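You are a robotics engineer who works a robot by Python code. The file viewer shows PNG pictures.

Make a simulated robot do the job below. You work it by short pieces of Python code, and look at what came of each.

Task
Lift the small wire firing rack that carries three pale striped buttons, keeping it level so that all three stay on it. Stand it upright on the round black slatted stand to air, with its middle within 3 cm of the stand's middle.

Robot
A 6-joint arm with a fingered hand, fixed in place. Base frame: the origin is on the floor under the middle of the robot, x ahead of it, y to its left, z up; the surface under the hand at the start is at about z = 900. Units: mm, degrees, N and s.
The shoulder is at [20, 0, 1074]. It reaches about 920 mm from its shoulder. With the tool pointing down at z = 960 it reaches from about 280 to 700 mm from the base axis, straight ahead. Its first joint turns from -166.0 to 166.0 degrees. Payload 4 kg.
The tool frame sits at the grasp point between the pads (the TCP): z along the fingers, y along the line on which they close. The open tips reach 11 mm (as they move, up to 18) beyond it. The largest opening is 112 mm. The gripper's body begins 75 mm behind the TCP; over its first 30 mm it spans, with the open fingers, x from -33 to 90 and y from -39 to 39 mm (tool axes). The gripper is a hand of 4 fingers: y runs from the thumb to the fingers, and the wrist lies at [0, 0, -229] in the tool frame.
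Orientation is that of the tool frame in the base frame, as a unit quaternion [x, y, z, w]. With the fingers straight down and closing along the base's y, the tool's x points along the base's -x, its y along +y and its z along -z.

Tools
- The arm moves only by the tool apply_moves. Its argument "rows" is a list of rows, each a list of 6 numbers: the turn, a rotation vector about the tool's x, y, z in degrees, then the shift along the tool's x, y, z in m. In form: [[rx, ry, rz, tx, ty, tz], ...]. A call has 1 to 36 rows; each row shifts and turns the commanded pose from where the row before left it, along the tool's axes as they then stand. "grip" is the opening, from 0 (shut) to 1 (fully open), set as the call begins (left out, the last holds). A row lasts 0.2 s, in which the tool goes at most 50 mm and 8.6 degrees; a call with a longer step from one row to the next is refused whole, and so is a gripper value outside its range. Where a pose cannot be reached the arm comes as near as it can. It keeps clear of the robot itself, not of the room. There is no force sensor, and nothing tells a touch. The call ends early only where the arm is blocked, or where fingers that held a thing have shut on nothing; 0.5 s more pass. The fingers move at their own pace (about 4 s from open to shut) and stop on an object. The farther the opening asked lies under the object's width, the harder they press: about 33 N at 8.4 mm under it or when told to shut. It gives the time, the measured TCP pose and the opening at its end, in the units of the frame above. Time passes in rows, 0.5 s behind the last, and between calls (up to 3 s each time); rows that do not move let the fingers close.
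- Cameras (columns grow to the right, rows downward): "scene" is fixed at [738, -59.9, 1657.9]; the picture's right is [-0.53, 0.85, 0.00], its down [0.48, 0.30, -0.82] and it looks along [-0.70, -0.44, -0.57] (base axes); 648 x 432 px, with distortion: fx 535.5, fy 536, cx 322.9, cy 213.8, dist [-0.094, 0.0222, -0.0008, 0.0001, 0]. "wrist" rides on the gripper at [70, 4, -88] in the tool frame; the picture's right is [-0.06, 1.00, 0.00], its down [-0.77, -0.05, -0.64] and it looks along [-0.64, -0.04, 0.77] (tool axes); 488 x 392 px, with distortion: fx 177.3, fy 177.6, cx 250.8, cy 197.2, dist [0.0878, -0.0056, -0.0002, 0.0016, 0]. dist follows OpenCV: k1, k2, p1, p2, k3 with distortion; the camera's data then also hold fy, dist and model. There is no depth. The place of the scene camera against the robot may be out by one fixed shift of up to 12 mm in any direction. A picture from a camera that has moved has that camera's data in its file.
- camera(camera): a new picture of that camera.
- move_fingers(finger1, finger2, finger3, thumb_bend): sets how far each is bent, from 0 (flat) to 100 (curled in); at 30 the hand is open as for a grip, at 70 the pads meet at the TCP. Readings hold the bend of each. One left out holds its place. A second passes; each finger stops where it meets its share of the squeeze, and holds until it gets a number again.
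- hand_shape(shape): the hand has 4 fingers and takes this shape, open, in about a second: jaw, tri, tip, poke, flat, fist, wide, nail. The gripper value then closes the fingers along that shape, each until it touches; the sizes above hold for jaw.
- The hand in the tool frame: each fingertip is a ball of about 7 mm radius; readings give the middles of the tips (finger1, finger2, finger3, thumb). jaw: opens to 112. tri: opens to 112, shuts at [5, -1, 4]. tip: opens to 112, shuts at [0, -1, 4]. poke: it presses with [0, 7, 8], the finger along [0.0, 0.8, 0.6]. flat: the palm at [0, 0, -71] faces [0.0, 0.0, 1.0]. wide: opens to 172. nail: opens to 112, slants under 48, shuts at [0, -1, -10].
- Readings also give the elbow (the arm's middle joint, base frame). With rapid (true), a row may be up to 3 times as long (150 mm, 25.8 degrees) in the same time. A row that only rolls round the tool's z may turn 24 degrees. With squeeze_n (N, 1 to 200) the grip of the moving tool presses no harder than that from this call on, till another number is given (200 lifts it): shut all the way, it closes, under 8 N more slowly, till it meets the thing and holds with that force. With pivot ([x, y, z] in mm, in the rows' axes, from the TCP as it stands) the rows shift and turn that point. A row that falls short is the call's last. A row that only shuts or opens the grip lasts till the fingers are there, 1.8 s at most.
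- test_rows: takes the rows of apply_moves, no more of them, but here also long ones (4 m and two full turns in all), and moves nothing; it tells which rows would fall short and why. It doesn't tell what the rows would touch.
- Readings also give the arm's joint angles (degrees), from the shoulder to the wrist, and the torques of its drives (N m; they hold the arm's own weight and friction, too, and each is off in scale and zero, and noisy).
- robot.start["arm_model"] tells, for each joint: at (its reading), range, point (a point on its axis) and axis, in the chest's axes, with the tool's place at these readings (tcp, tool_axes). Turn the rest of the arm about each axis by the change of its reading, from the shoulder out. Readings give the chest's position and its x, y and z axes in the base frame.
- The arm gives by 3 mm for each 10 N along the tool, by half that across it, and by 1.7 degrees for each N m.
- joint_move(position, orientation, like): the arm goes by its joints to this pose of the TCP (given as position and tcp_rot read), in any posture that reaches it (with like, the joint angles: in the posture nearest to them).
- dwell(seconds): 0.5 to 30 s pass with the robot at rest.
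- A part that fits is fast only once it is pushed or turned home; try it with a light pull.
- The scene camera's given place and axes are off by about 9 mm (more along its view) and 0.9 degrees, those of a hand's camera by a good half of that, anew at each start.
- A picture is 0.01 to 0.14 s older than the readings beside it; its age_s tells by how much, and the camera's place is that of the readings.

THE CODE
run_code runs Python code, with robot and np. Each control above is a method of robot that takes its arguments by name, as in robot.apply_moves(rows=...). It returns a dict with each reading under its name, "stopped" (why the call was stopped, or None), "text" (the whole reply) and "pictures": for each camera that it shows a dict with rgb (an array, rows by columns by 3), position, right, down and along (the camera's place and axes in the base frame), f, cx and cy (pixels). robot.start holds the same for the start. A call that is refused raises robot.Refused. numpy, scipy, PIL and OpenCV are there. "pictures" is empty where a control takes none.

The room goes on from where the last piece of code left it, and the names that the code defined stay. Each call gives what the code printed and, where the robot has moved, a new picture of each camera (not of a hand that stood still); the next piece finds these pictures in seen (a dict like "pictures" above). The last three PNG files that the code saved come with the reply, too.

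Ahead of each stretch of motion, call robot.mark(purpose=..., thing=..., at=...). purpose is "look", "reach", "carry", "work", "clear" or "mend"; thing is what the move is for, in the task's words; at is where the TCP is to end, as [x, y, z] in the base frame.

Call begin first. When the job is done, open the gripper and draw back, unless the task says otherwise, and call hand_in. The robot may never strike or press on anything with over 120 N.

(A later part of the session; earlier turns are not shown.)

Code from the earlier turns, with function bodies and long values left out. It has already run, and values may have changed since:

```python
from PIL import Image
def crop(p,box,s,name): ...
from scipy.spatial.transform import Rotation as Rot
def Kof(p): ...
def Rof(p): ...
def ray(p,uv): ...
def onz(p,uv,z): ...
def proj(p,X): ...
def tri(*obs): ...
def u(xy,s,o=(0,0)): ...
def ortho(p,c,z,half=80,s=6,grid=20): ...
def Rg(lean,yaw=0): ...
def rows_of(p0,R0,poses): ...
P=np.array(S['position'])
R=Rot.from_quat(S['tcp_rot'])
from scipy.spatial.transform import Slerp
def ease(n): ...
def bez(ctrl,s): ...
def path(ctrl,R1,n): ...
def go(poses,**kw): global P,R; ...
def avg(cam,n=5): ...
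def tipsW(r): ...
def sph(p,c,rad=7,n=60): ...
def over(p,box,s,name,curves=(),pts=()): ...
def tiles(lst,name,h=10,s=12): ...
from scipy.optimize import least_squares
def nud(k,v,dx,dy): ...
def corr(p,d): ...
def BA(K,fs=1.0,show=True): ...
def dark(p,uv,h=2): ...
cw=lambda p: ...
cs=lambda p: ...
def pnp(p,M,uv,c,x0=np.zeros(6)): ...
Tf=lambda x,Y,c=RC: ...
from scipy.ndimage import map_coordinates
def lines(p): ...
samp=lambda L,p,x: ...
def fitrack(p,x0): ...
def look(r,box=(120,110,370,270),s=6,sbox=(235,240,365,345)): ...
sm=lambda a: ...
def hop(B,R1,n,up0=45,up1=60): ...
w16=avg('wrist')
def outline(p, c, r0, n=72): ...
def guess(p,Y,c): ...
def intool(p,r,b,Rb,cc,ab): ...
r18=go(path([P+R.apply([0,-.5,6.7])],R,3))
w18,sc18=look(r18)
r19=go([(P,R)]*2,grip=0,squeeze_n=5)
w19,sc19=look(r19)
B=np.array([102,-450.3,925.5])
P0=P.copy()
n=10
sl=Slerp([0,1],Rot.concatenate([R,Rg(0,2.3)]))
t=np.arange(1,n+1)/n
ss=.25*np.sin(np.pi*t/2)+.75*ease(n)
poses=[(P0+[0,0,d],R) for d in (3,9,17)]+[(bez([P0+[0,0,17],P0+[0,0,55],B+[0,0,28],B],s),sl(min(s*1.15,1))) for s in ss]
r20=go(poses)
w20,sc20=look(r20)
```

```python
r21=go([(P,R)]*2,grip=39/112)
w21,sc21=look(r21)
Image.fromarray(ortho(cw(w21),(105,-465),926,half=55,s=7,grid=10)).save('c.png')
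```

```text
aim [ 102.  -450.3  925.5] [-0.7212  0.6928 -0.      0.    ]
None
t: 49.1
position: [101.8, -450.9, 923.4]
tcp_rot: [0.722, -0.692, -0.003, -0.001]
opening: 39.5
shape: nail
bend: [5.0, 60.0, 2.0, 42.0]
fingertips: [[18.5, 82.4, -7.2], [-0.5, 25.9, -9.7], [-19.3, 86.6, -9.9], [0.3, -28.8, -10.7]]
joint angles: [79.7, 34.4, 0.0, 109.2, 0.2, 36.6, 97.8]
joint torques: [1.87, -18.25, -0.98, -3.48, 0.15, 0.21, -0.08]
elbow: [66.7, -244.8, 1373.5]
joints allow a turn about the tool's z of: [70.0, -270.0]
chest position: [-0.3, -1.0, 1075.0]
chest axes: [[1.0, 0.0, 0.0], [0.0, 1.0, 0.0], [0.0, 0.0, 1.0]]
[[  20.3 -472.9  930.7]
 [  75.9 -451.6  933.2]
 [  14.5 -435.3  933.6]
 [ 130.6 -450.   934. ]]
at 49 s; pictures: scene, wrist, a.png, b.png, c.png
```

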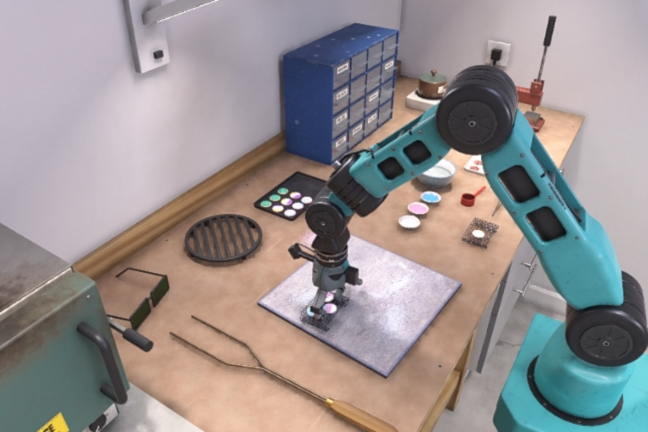

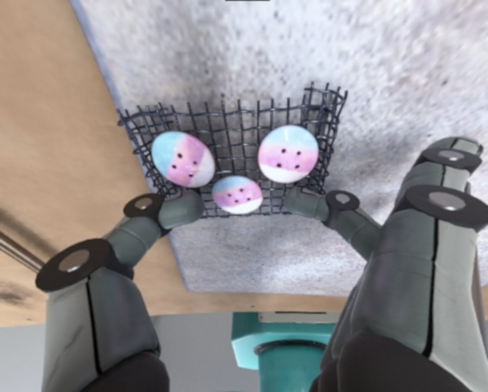

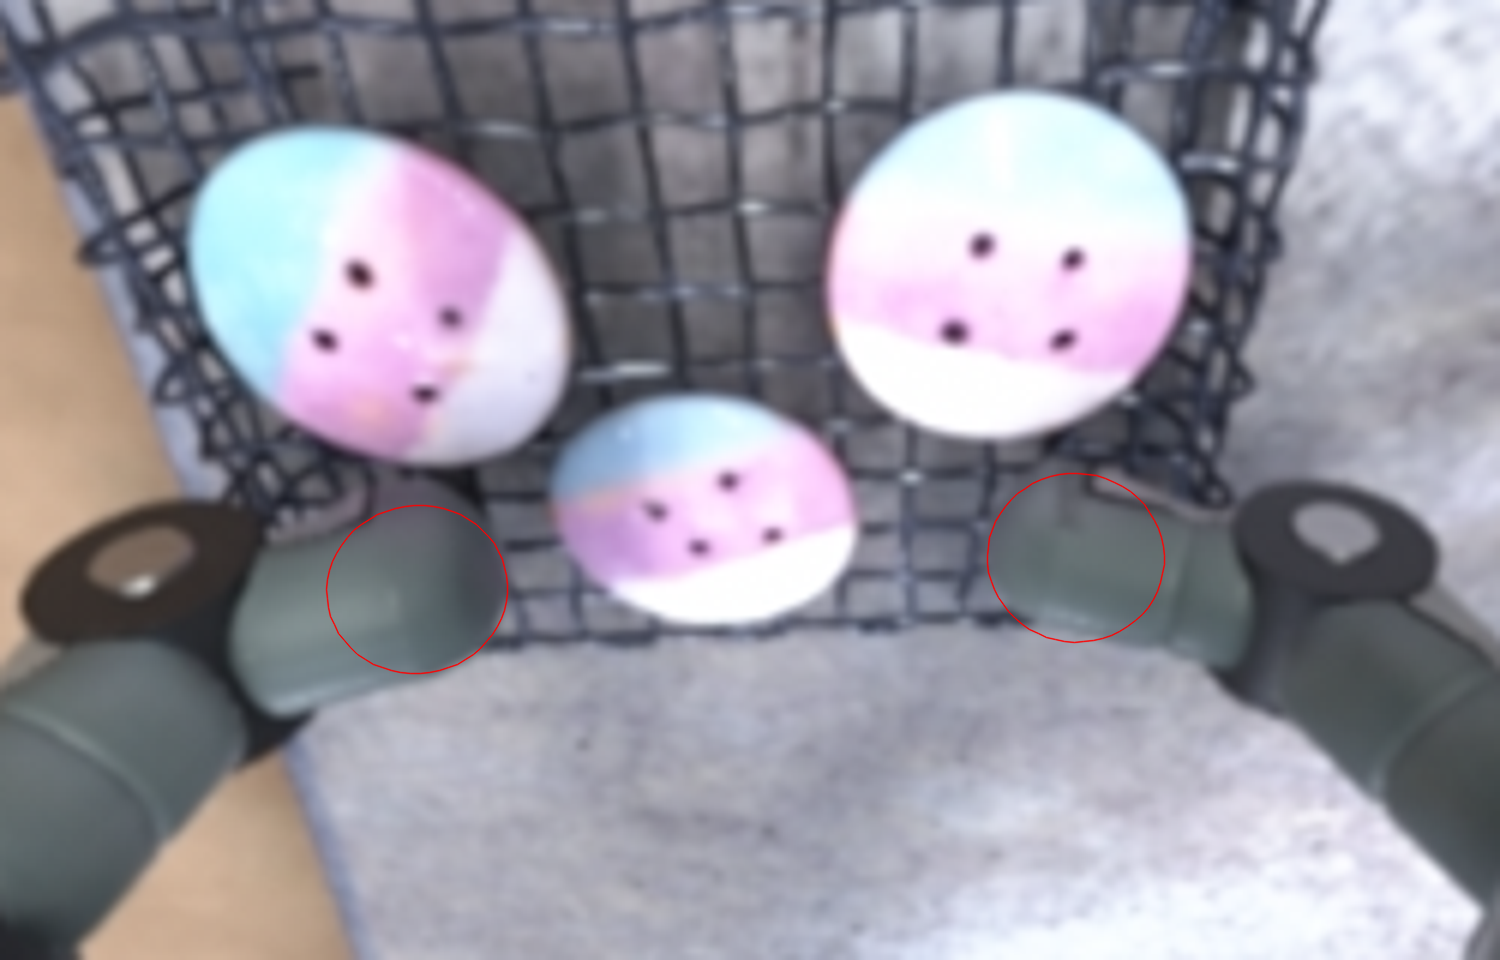

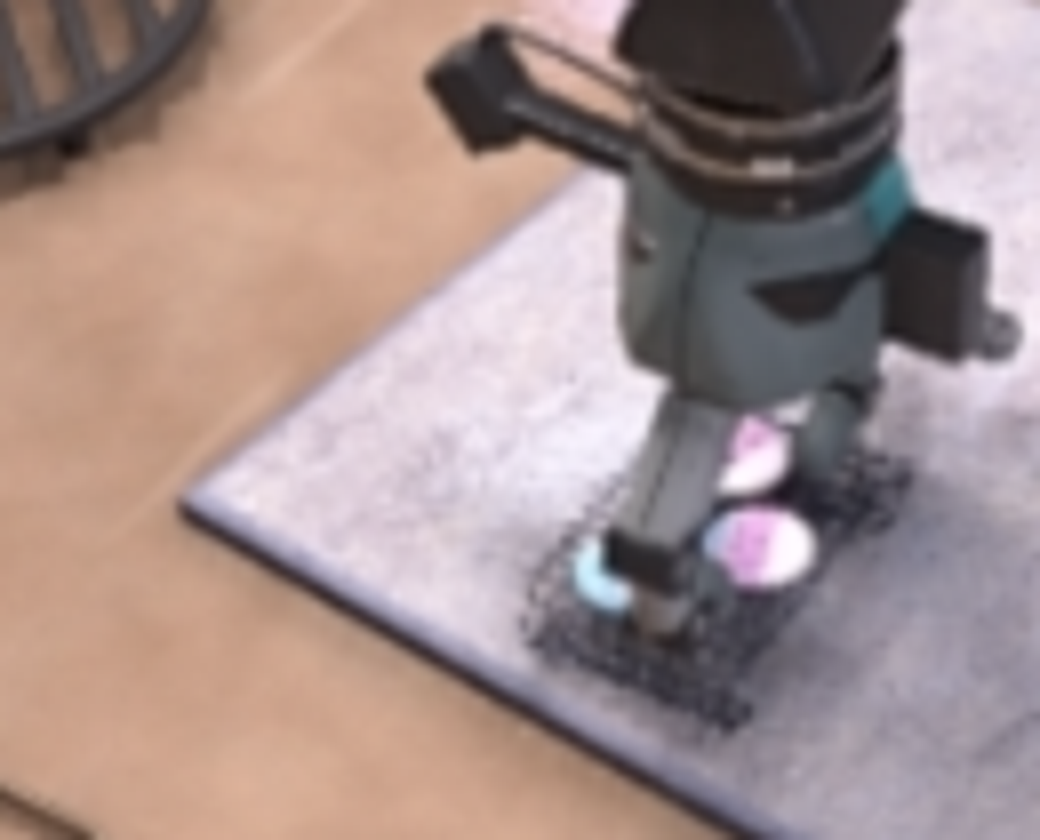

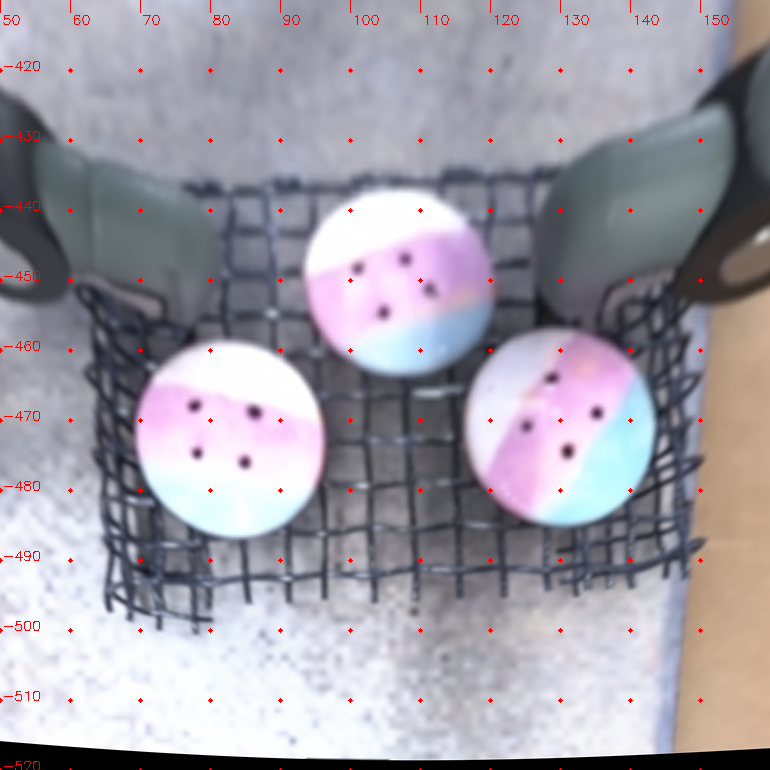

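```python
robot.mark(purpose='reach',thing='wire firing rack with three buttons',at=[105.5,-463,922.5])
P0=P.copy()
r=go([(P0+d,R) for d in([0,.5,4],[0,.5,13],[0,0,24])])
r22=go(path([(103,-455,965),(105.5,-462.5,950)],Rg(27,2.3),11),grip=1,squeeze_n=15)
w22,sc22=look(r22,box=(80,80,430,280),s=4)
Image.fromarray(ortho(cw(w22),(105,-465),925.5,half=55,s=8,grid=10)).save('c.png')
```

```text
aim [ 102.  -450.3  949.5] [-0.7212  0.6928 -0.      0.    ]
None
t: 50.1
position: [101.7, -449.8, 947.4]
tcp_rot: [0.722, -0.692, -0.003, -0.001]
opening: 39.6
shape: nail
bend: [5.0, 60.0, 2.0, 42.0]
fingertips: [[18.5, 82.4, -7.2], [-0.5, 25.9, -9.7], [-19.3, 86.6, -9.9], [-0.8, -28.6, -11.1]]
joint angles: [79.7, 31.9, 0.0, 108.3, 0.2, 40.0, 97.8]
joint torques: [1.76, -18.09, -0.92, -3.9, 0.1, 0.26, -0.06]
elbow: [61.6, -230.6, 1383.9]
joints allow a turn about the tool's z of: [70.0, -270.0]
chest position: [-0.3, -1.0, 1075.0]
chest axes: [[1.0, 0.0, 0.0], [0.0, 1.0, 0.0], [0.0, 0.0, 1.0]]
aim [ 105.5 -462.5  950. ] [-0.7012  0.6736 -0.1684 -0.1617]
None
t: 52.5
position: [105.1, -462.7, 950.1]
tcp_rot: [0.703, -0.672, 0.167, 0.161]
opening: 111.5
shape: nail
bend: [5.0, 30.0, 2.0, 24.0]
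fingertips: [[18.5, 82.4, -7.2], [0.0, 63.1, 3.9], [-19.3, 86.6, -9.9], [0.3, -65.1, 3.5]]
joint angles: [76.2, 25.8, 0.0, 128.2, 5.2, -0.4, 100.0]
joint torques: [1.59, -14.96, -0.83, -3.03, 0.32, -0.27, -0.06]
elbow: [68.2, -197.4, 1407.2]
joints allow a turn about the tool's z of: [70.0, -270.0]
chest position: [-0.3, -1.0, 1075.0]
chest axes: [[1.0, 0.0, 0.0], [0.0, 1.0, 0.0], [0.0, 0.0, 1.0]]
[[  23.4 -479.6  965. ]
 [  42.1 -467.3  946.7]
 [  17.6 -444.9  950.4]
 [ 170.2 -461.6  947. ]]
at 53 s; pictures: scene, wrist, a.png, b.png, c.png
```

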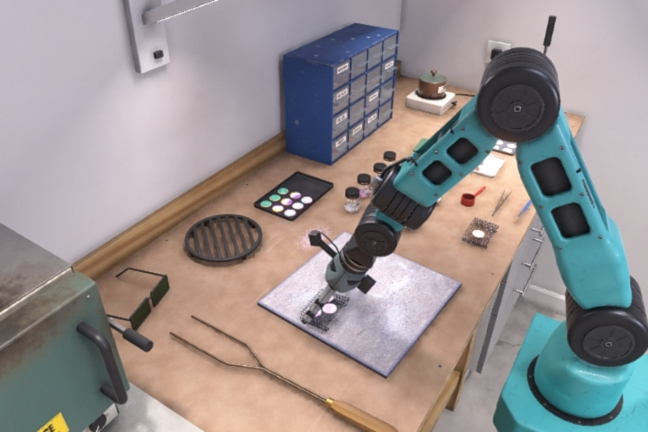

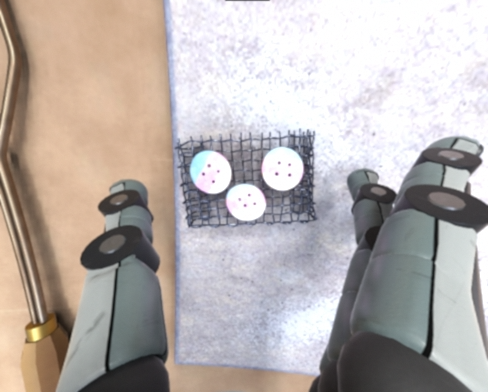

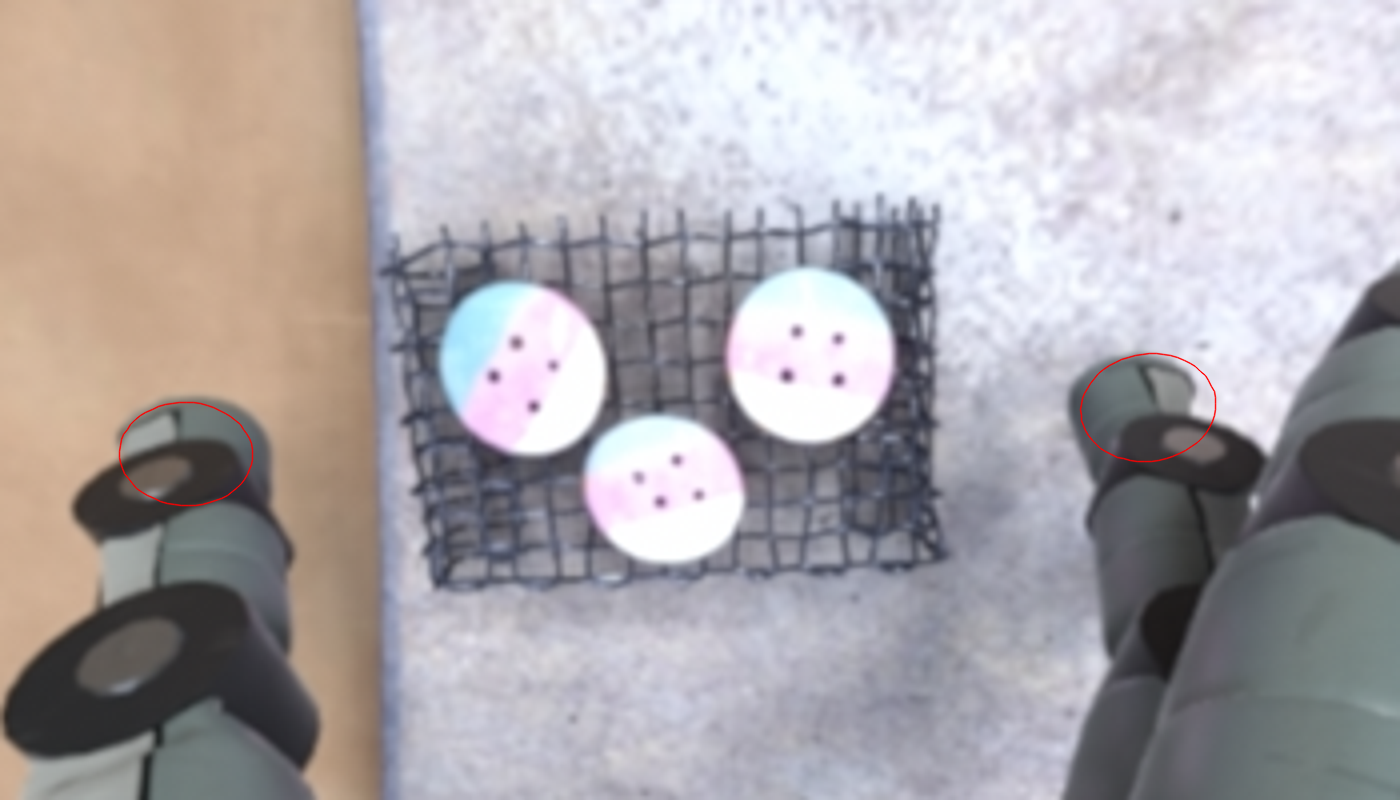

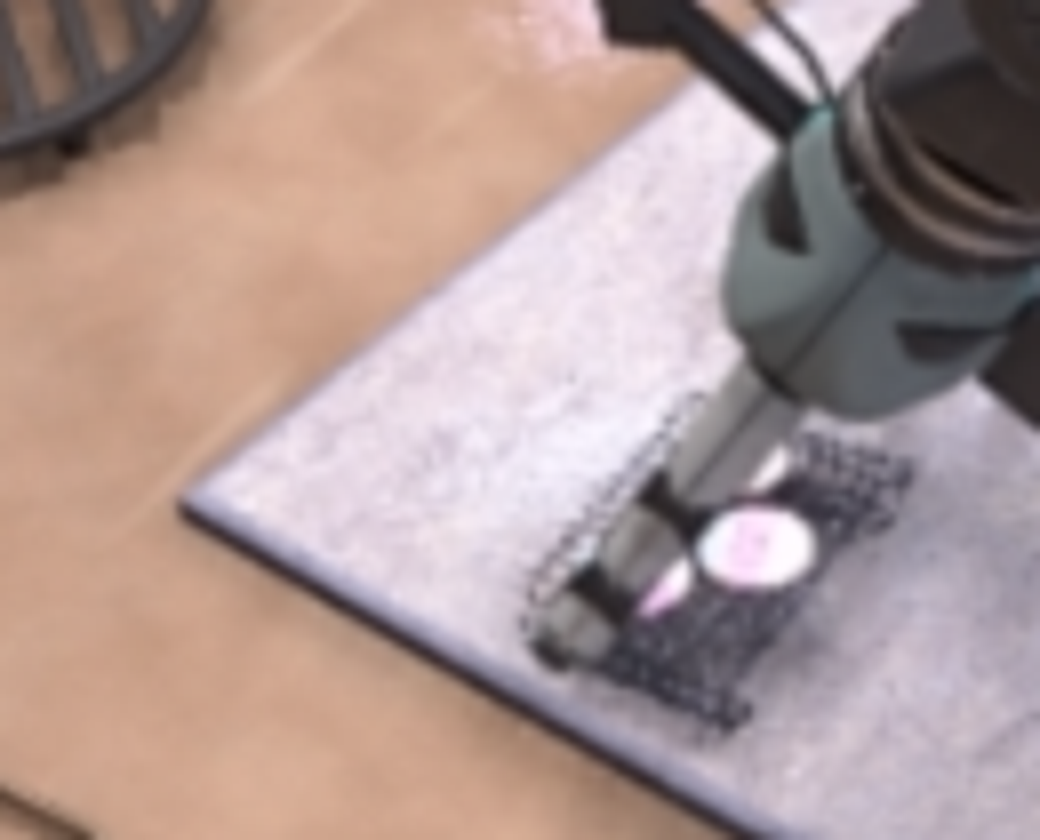

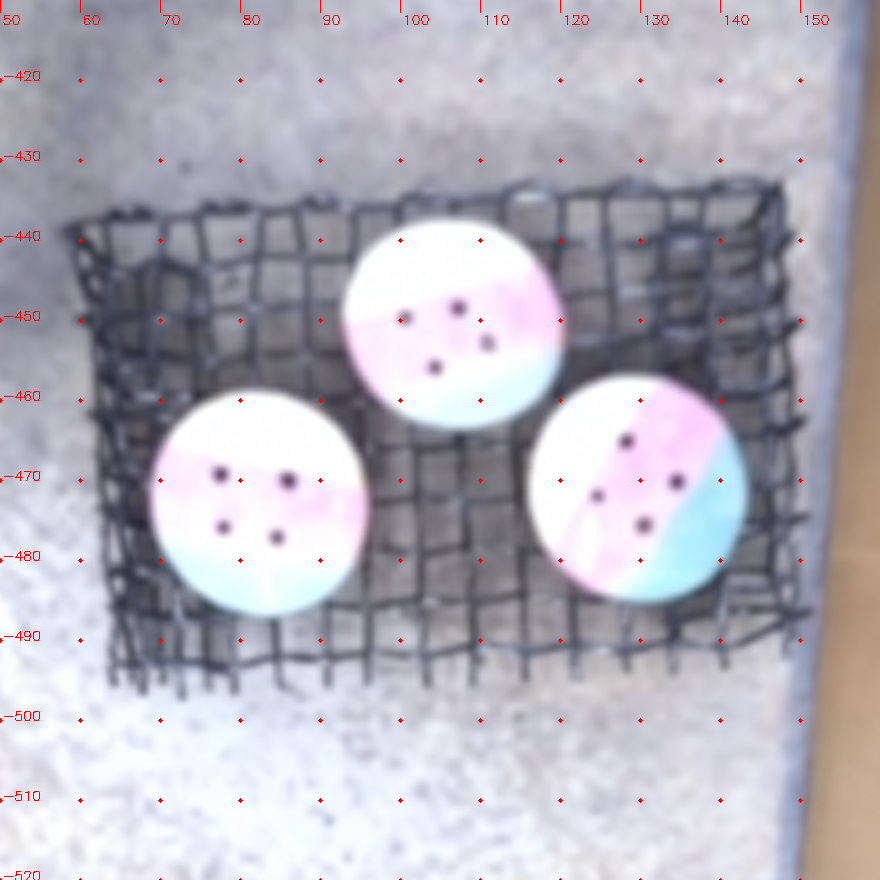

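```python
r23=go(path([(105.3,-463,922.5)],Rg(27,2.7),4))
w23,sc23=look(r23,box=(80,80,430,280),s=4)
Image.fromarray(ortho(cw(w23),(105,-465),925.5,half=75,s=7,grid=10)).save('c.png')
```

```text
aim [ 105.3 -463.   922.5] [-0.7036  0.6712 -0.1689 -0.1611]
None
t: 53.7
position: [104.5, -463.7, 921.9]
tcp_rot: [0.703, -0.672, 0.167, 0.161]
opening: 111.5
shape: nail
bend: [5.0, 30.0, 2.0, 24.0]
fingertips: [[19.2, 83.2, -8.3], [0.0, 63.1, 3.9], [-19.3, 86.6, -9.9], [0.2, -63.6, 2.5]]
joint angles: [76.2, 29.8, 0.0, 128.9, 5.3, -5.1, 100.5]
joint torques: [2.13, -15.46, -0.93, -2.24, 0.24, -0.25, -0.11]
elbow: [73.1, -217.0, 1394.2]
joints allow a turn about the tool's z of: [70.0, -270.0]
chest position: [-0.3, -1.0, 1075.0]
chest axes: [[1.0, 0.0, 0.0], [0.0, 1.0, 0.0], [0.0, 0.0, 1.0]]
[[  22.  -480.8  938.1]
 [  41.5 -468.3  918.5]
 [  17.  -445.9  922.2]
 [ 168.1 -462.2  919.6]]
at 54 s; pictures: scene, wrist, a.png, b.png, c.png
```

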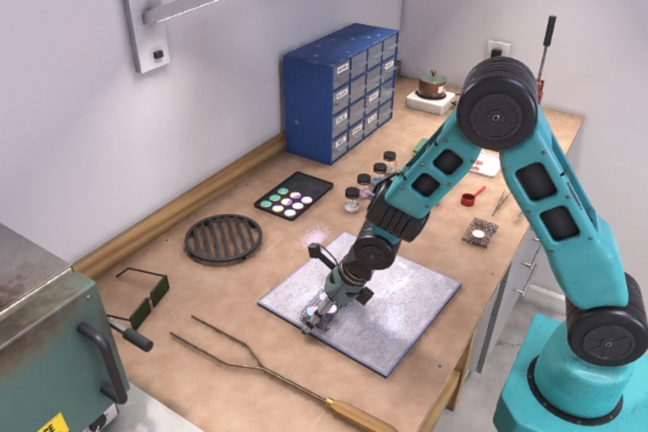

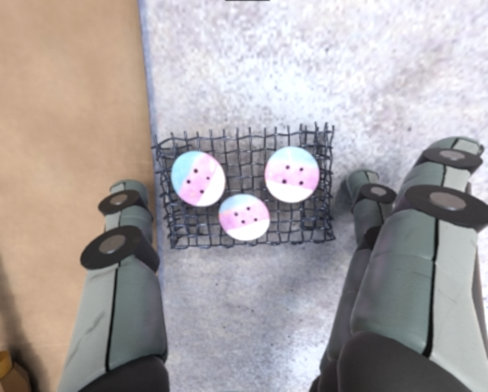

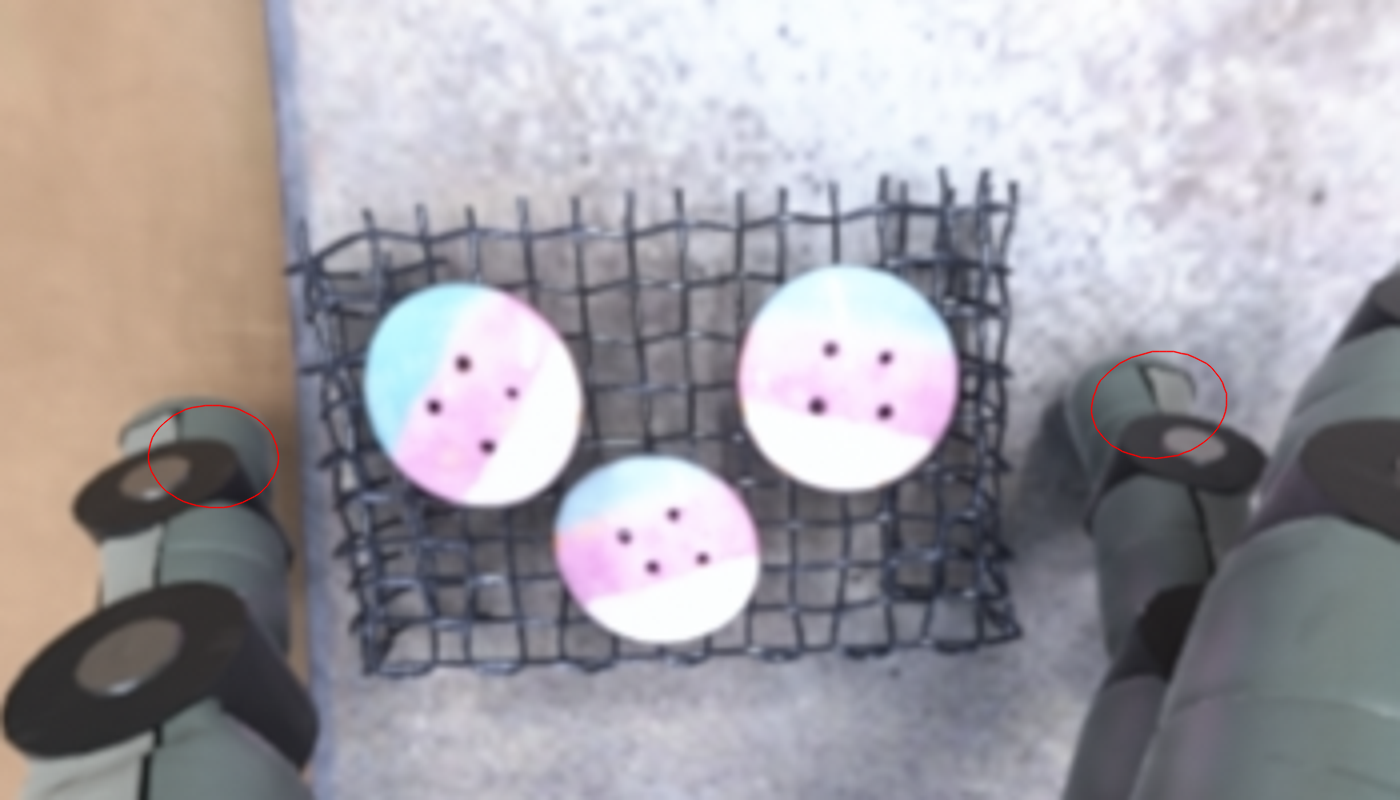

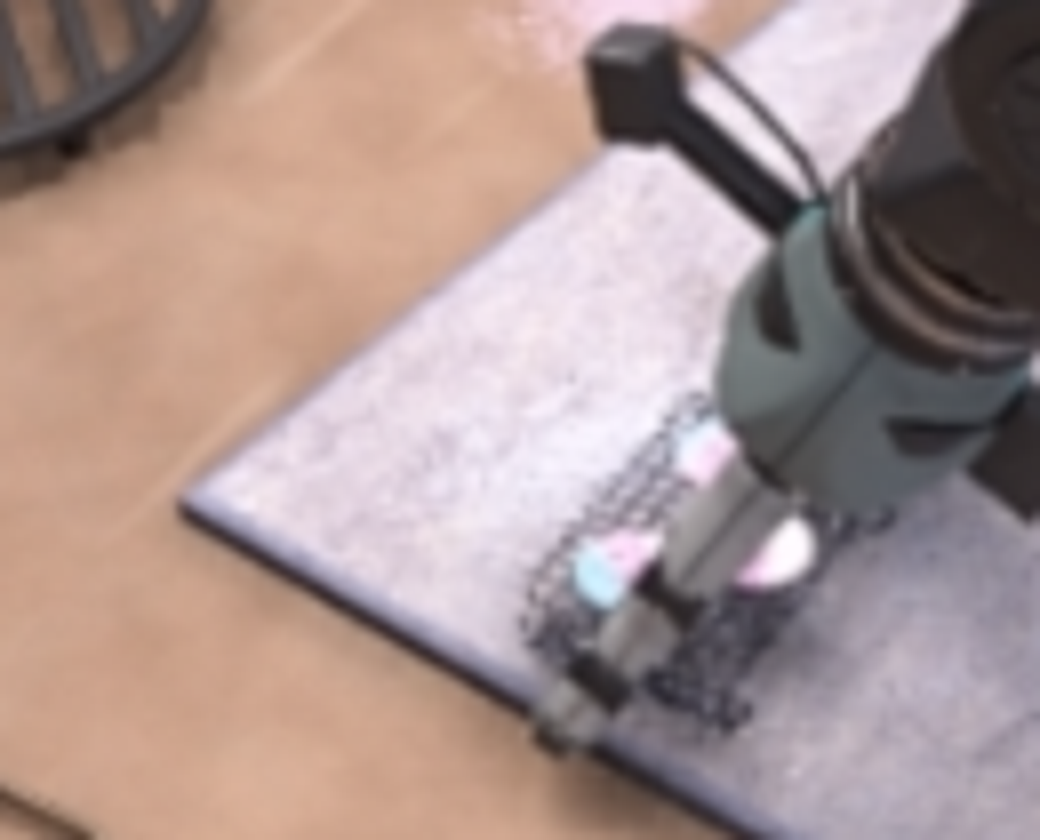

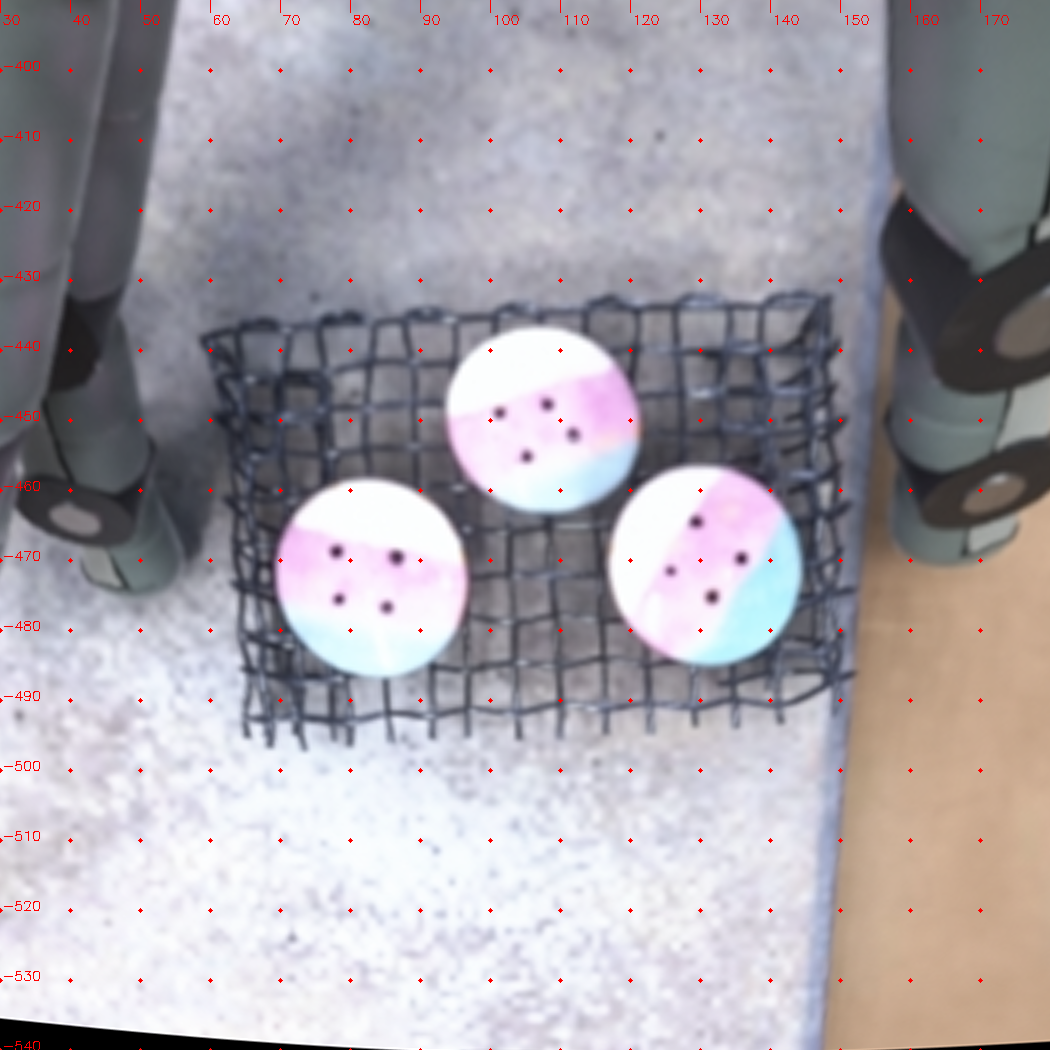

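```python
r24=robot.move_fingers(finger1=0,finger2=46,finger3=0,thumb_bend=46); print(r24['text'])
w24,sc24=look(r24,box=(80,80,430,280),s=4)
Image.fromarray(ortho(cw(w24),(105,-465),925.5,half=75,s=7,grid=10)).save('c.png')
```

```text
t: 55.0
position: [104.4, -463.7, 921.8]
tcp_rot: [0.703, -0.672, 0.167, 0.161]
opening: 137.9
shape: fingers
bend: [4.0, 36.0, 1.0, 31.0]
fingertips: [[19.2, 83.2, -8.3], [0.6, 52.6, 6.7], [-19.3, 86.6, -9.9], [0.4, -67.8, -0.2]]
joint angles: [76.2, 29.8, 0.0, 128.9, 5.3, -5.1, 100.5]
joint torques: [1.93, -16.17, -0.98, -2.65, 0.21, -0.18, -0.1]
elbow: [73.1, -217.0, 1394.2]
chest position: [-0.3, -1.0, 1075.0]
chest axes: [[1.0, 0.0, 0.0], [0.0, 1.0, 0.0], [0.0, 0.0, 1.0]]
[[  21.9 -480.8  938. ]
 [  52.  -469.6  916.2]
 [  16.9 -445.9  922.1]
 [ 172.1 -460.9  922. ]]
at 55 s; pictures: scene, wrist, a.png, b.png, c.png
```

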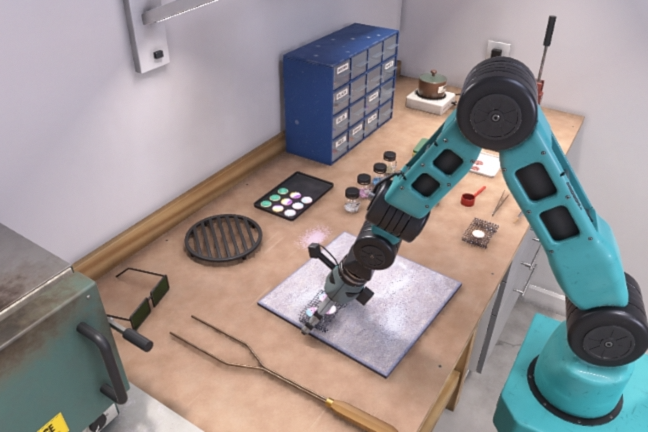

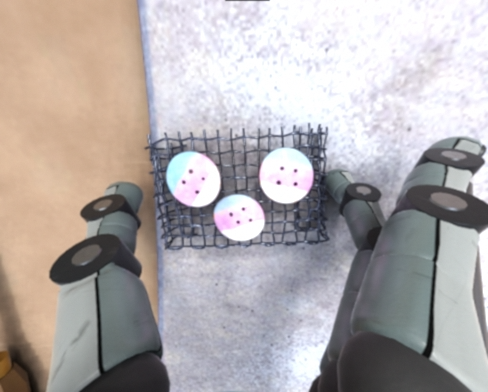

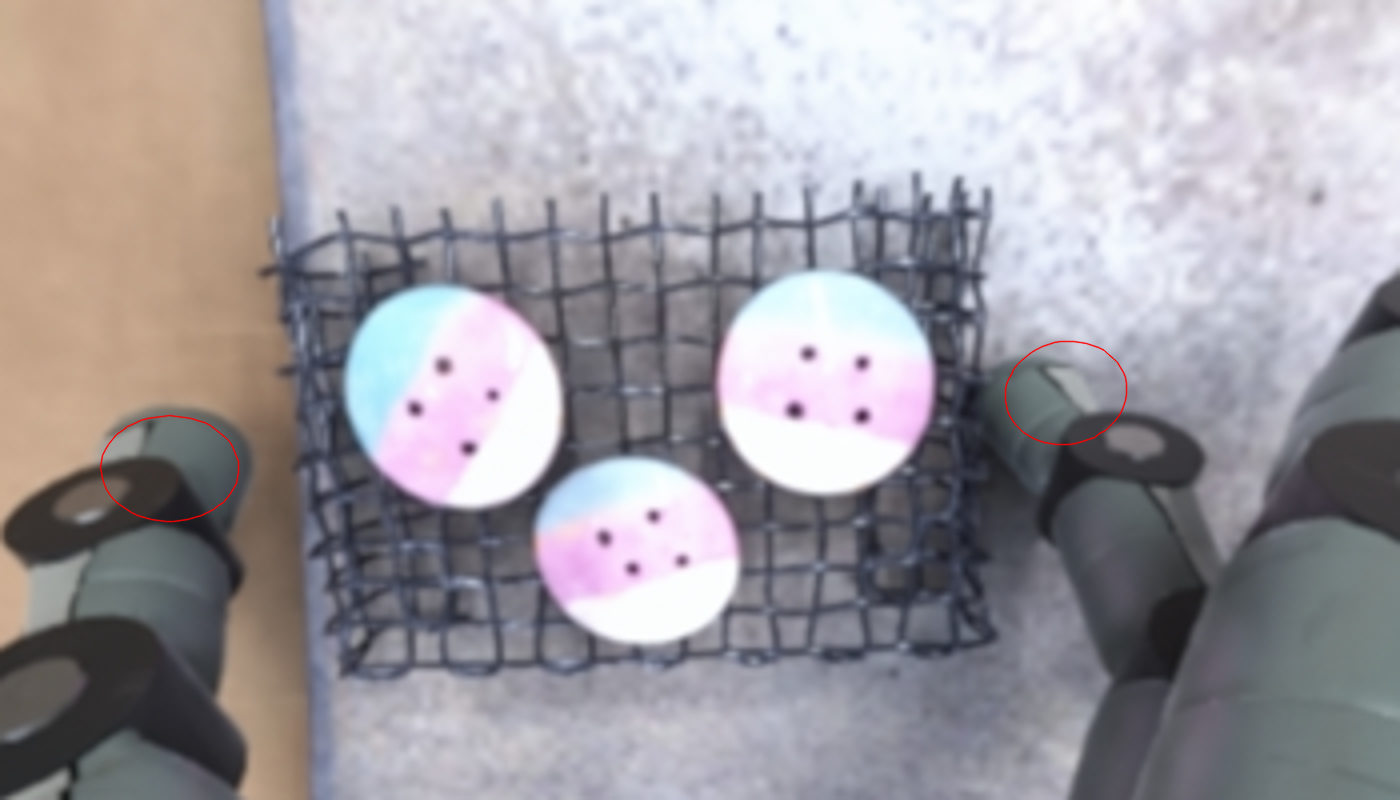

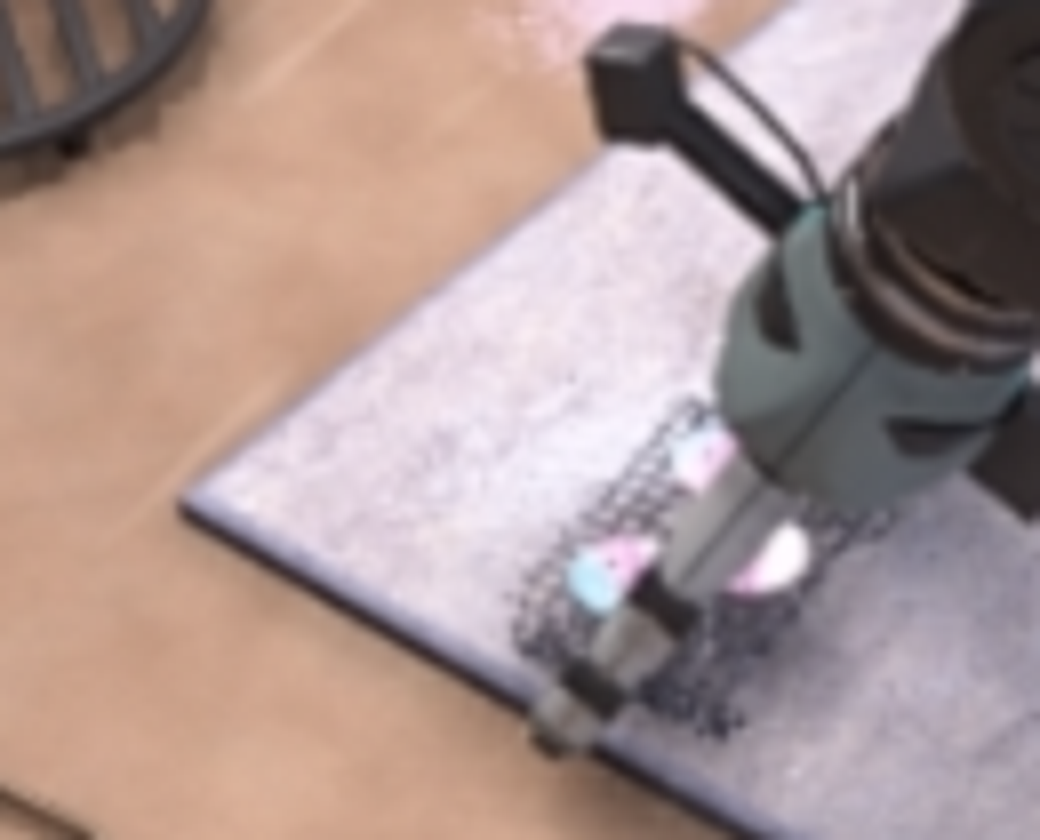

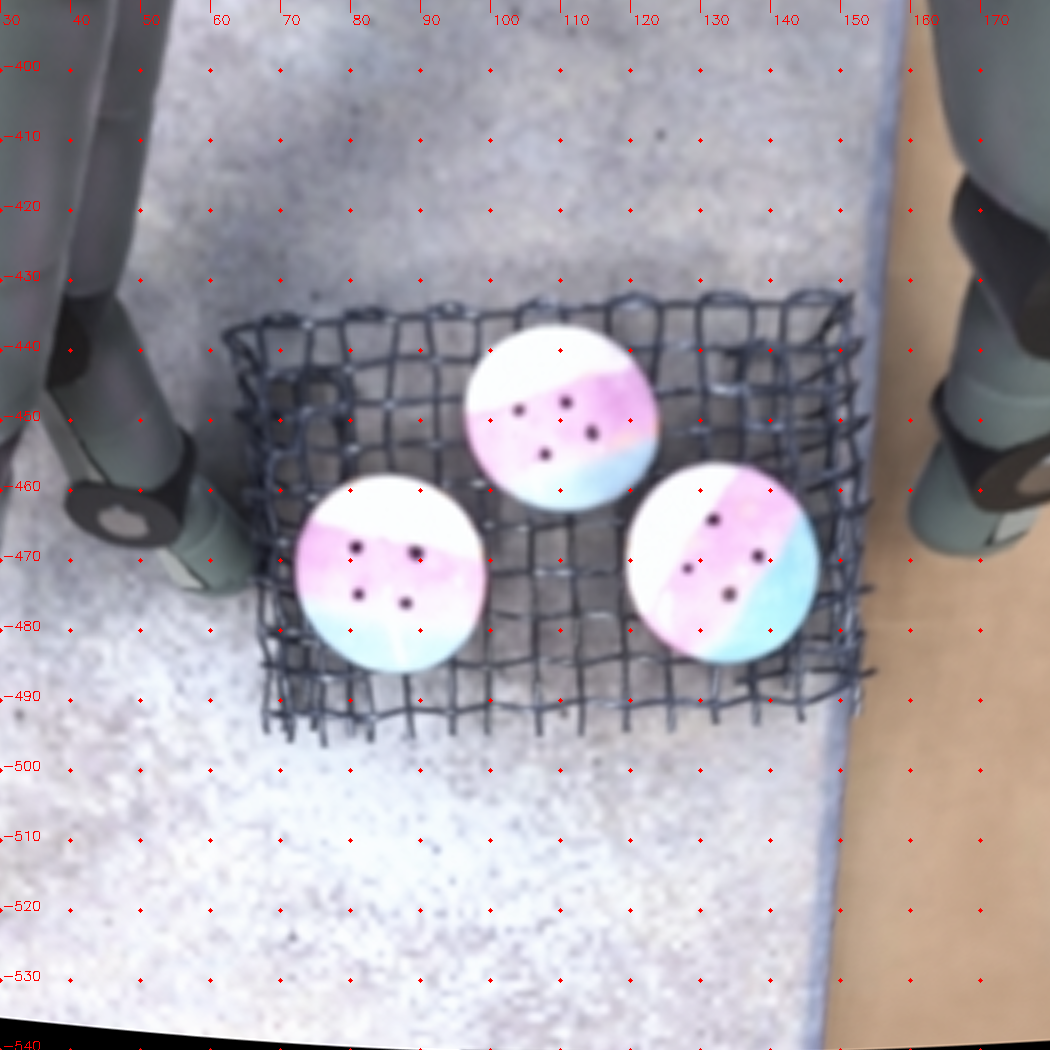

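```python
w=avg('wrist',2); print(np.abs(w['rgb']-w24['rgb']).mean())
r25=robot.move_fingers(finger1=0,finger2=41,finger3=0,thumb_bend=46); print(r25['text'])
w25,sc25=look(r25,box=(80,80,430,280),s=4)
Image.fromarray(ortho(cw(w25),(105,-465),925.5,half=75,s=7,grid=10)).save('c.png')
```

```text
1.3758857128917141
t: 56.5
position: [104.4, -463.6, 921.7]
tcp_rot: [0.703, -0.672, 0.167, 0.161]
opening: 126.1
shape: fingers
bend: [4.0, 40.0, 1.0, 36.0]
fingertips: [[19.2, 83.5, -8.0], [0.4, 48.3, 4.3], [-19.3, 86.6, -9.9], [0.1, -55.9, 3.6]]
joint angles: [76.2, 29.8, 0.0, 128.9, 5.2, -5.1, 100.5]
joint torques: [1.91, -16.1, -0.95, -2.62, 0.26, -0.23, -0.09]
elbow: [73.1, -217.0, 1394.2]
chest position: [-0.3, -1.0, 1075.0]
chest axes: [[1.0, 0.0, 0.0], [0.0, 1.0, 0.0], [0.0, 0.0, 1.0]]
[[  21.6 -480.8  937.7]
 [  56.2 -468.1  918.1]
 [  16.9 -445.8  922. ]
 [ 160.3 -462.8  918.4]]
at 57 s; pictures: scene, wrist, a.png, b.png, c.png
```

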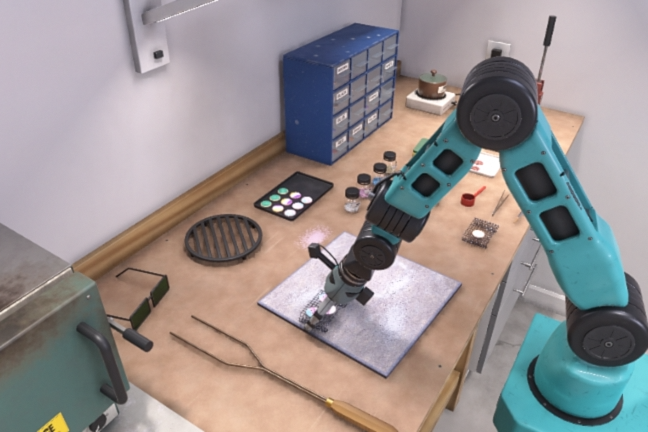

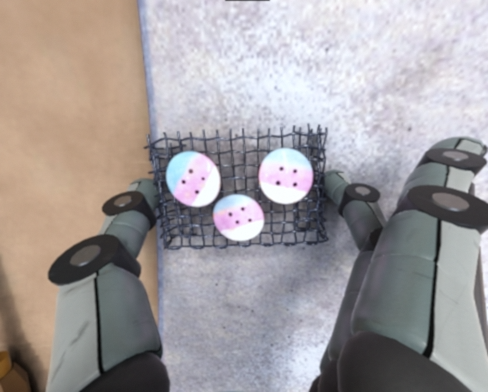

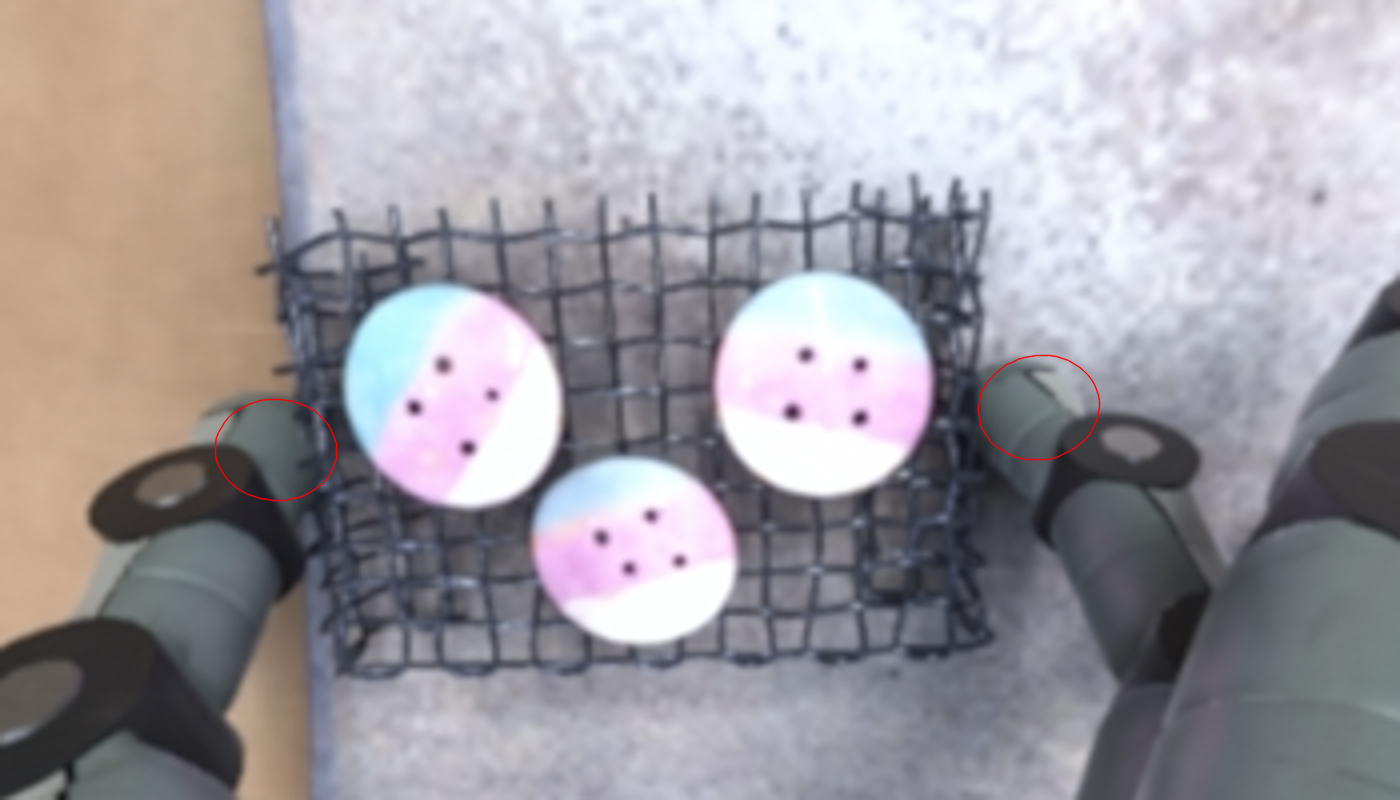

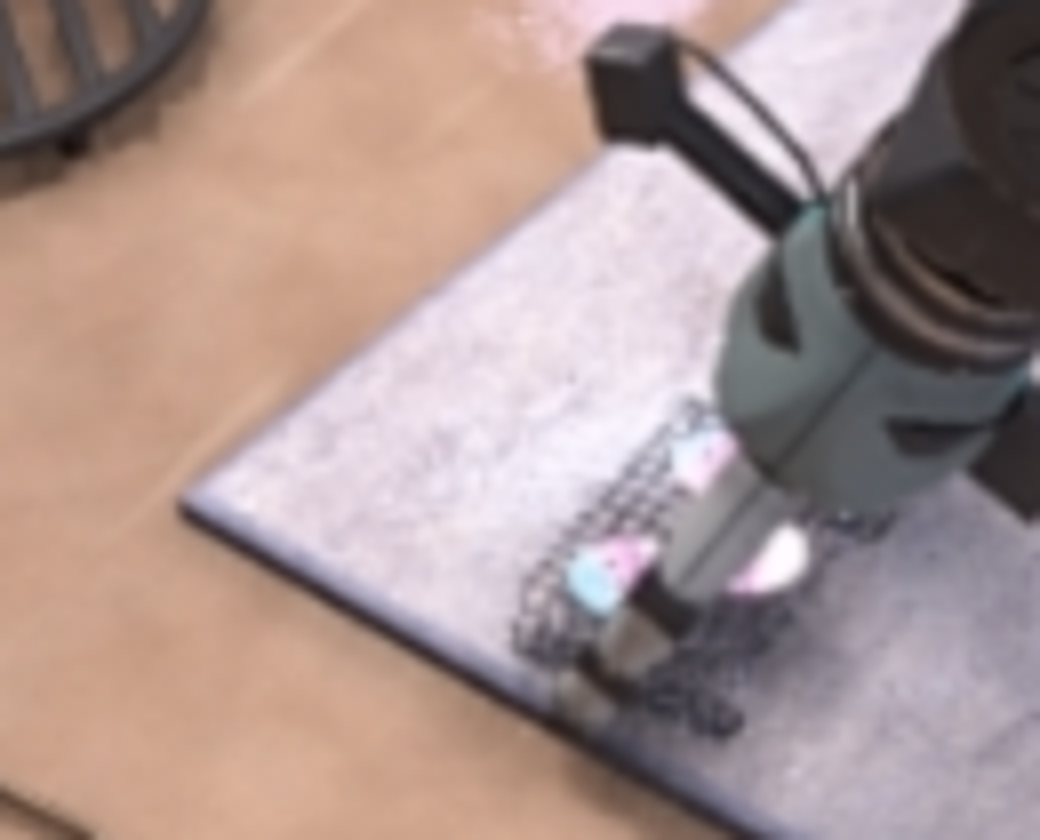

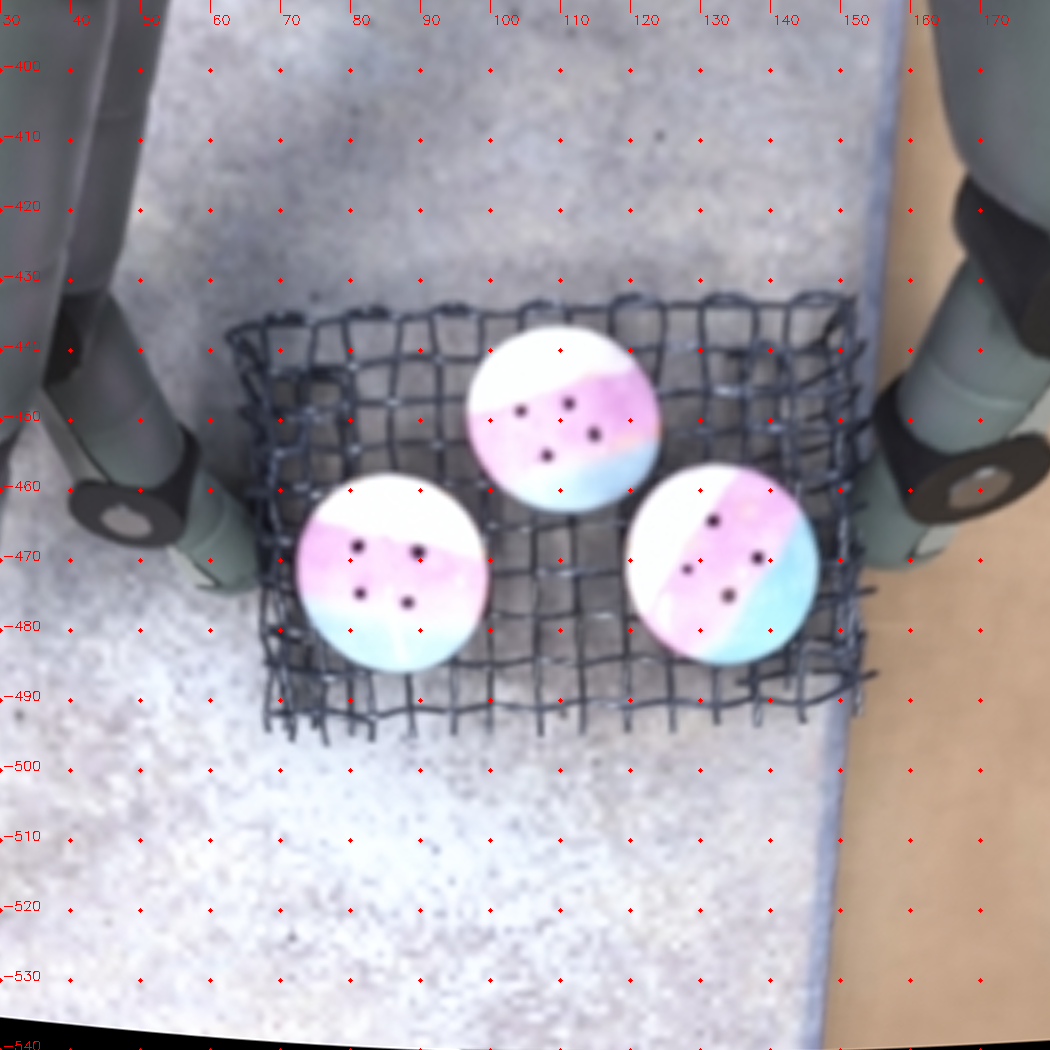

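```python
ST=np.array([28,-780,934.])
robot.mark(purpose='carry',thing='wire firing rack with three buttons',at=ST.tolist())
o4=(80,80); c25=cw(w25); RC2=np.array([109,-464,926.])
hh=[(806,355),(860,364),(792,412),(860,418),(601,537),(651,516),(629,568),(680,561),(443,364),(492,395),(414,407),(468,448)]
H25=np.array([dark(w25,u(a,4,o4),3) for a in hh]); HW=np.array([onz(c25,a,928.8) for a in H25])
gx,gy=np.meshgrid(np.arange(-28,24,.4),np.arange(-33,33,.4)); GP2=np.stack([gx.ravel(),gy.ravel(),0*gx.ravel()],1)+RC2
onb=np.min([np.hypot(GP2[:,0]-x,GP2[:,1]-y) for x,y in((86,-471.7),(110.5,-449.7),(133,-470.5))],0)
GP2=GP2[onb>16]; T25=map_coordinates(lines(w25),proj(c25,GP2).T[::-1],order=1)
def tilt(w,x0=np.zeros(6)):
    L=lines(w); H=np.array([dark(w,a,3) for a in proj(c25,Tf(x0,HW,RC2))]); print('holes moved',(H-H25).mean(0).round(2))
    x0=least_squares(lambda x:np.r_[(proj(c25,Tf(x,HW,RC2))-H).ravel(),.02*(x-x0)],x0).x
    f=lambda x:np.r_[map_coordinates(L,proj(c25,Tf(x,GP2,RC2)).T[::-1],order=1)-T25,.5*(proj(c25,Tf(x,HW,RC2))-H).ravel()]
    s=least_squares(f,x0,jac='3-point'); print('in hand: rot',s.x[:3].round(2),'shift',s.x[3:].round(2),'corr',np.corrcoef(s.fun[:len(T25)]+T25,T25)[0,1].round(2)); return s.x
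G=P.copy()
r26=go(path([G+[0,0,5.5]],R,3))
w26,sc26=look(r26,box=(80,80,430,280),s=4)
xa=tilt(r26['pictures']['wrist']) if r26['pictures'] else np.zeros(6)
x26=tilt(w26,xa)
```

```text
aim [ 105.3 -463.   928. ] [-0.7036  0.6712 -0.1689 -0.1611]
None
t: 57.3
position: [104.5, -464.5, 926.4]
tcp_rot: [0.703, -0.672, 0.167, 0.161]
opening: 126.2
shape: fingers
bend: [4.0, 40.0, 1.0, 38.0]
fingertips: [[19.2, 83.5, -8.0], [0.4, 48.3, 4.3], [-19.3, 86.6, -9.9], [0.1, -55.9, 3.6]]
joint angles: [76.2, 29.0, 0.0, 128.8, 5.3, -4.2, 100.4]
joint torques: [1.96, -16.29, -0.82, -2.86, 0.24, -0.12, -0.1]
elbow: [73.9, -215.1, 1397.2]
joints allow a turn about the tool's z of: [70.0, -270.0]
chest position: [-0.3, -1.0, 1075.0]
chest axes: [[1.0, 0.0, 0.0], [0.0, 1.0, 0.0], [0.0, 0.0, 1.0]]
[[  21.7 -481.7  942.4]
 [  56.3 -469.   922.8]
 [  17.  -446.7  926.7]
 [ 160.4 -463.7  923.1]]
holes moved [-0.09  0.79]
in hand: rot [ 0.46 -0.74  0.35] shift [-0.01  0.29  0.48] corr 0.94
at 57 s; pictures: scene, wrist, a.png, b.png
```

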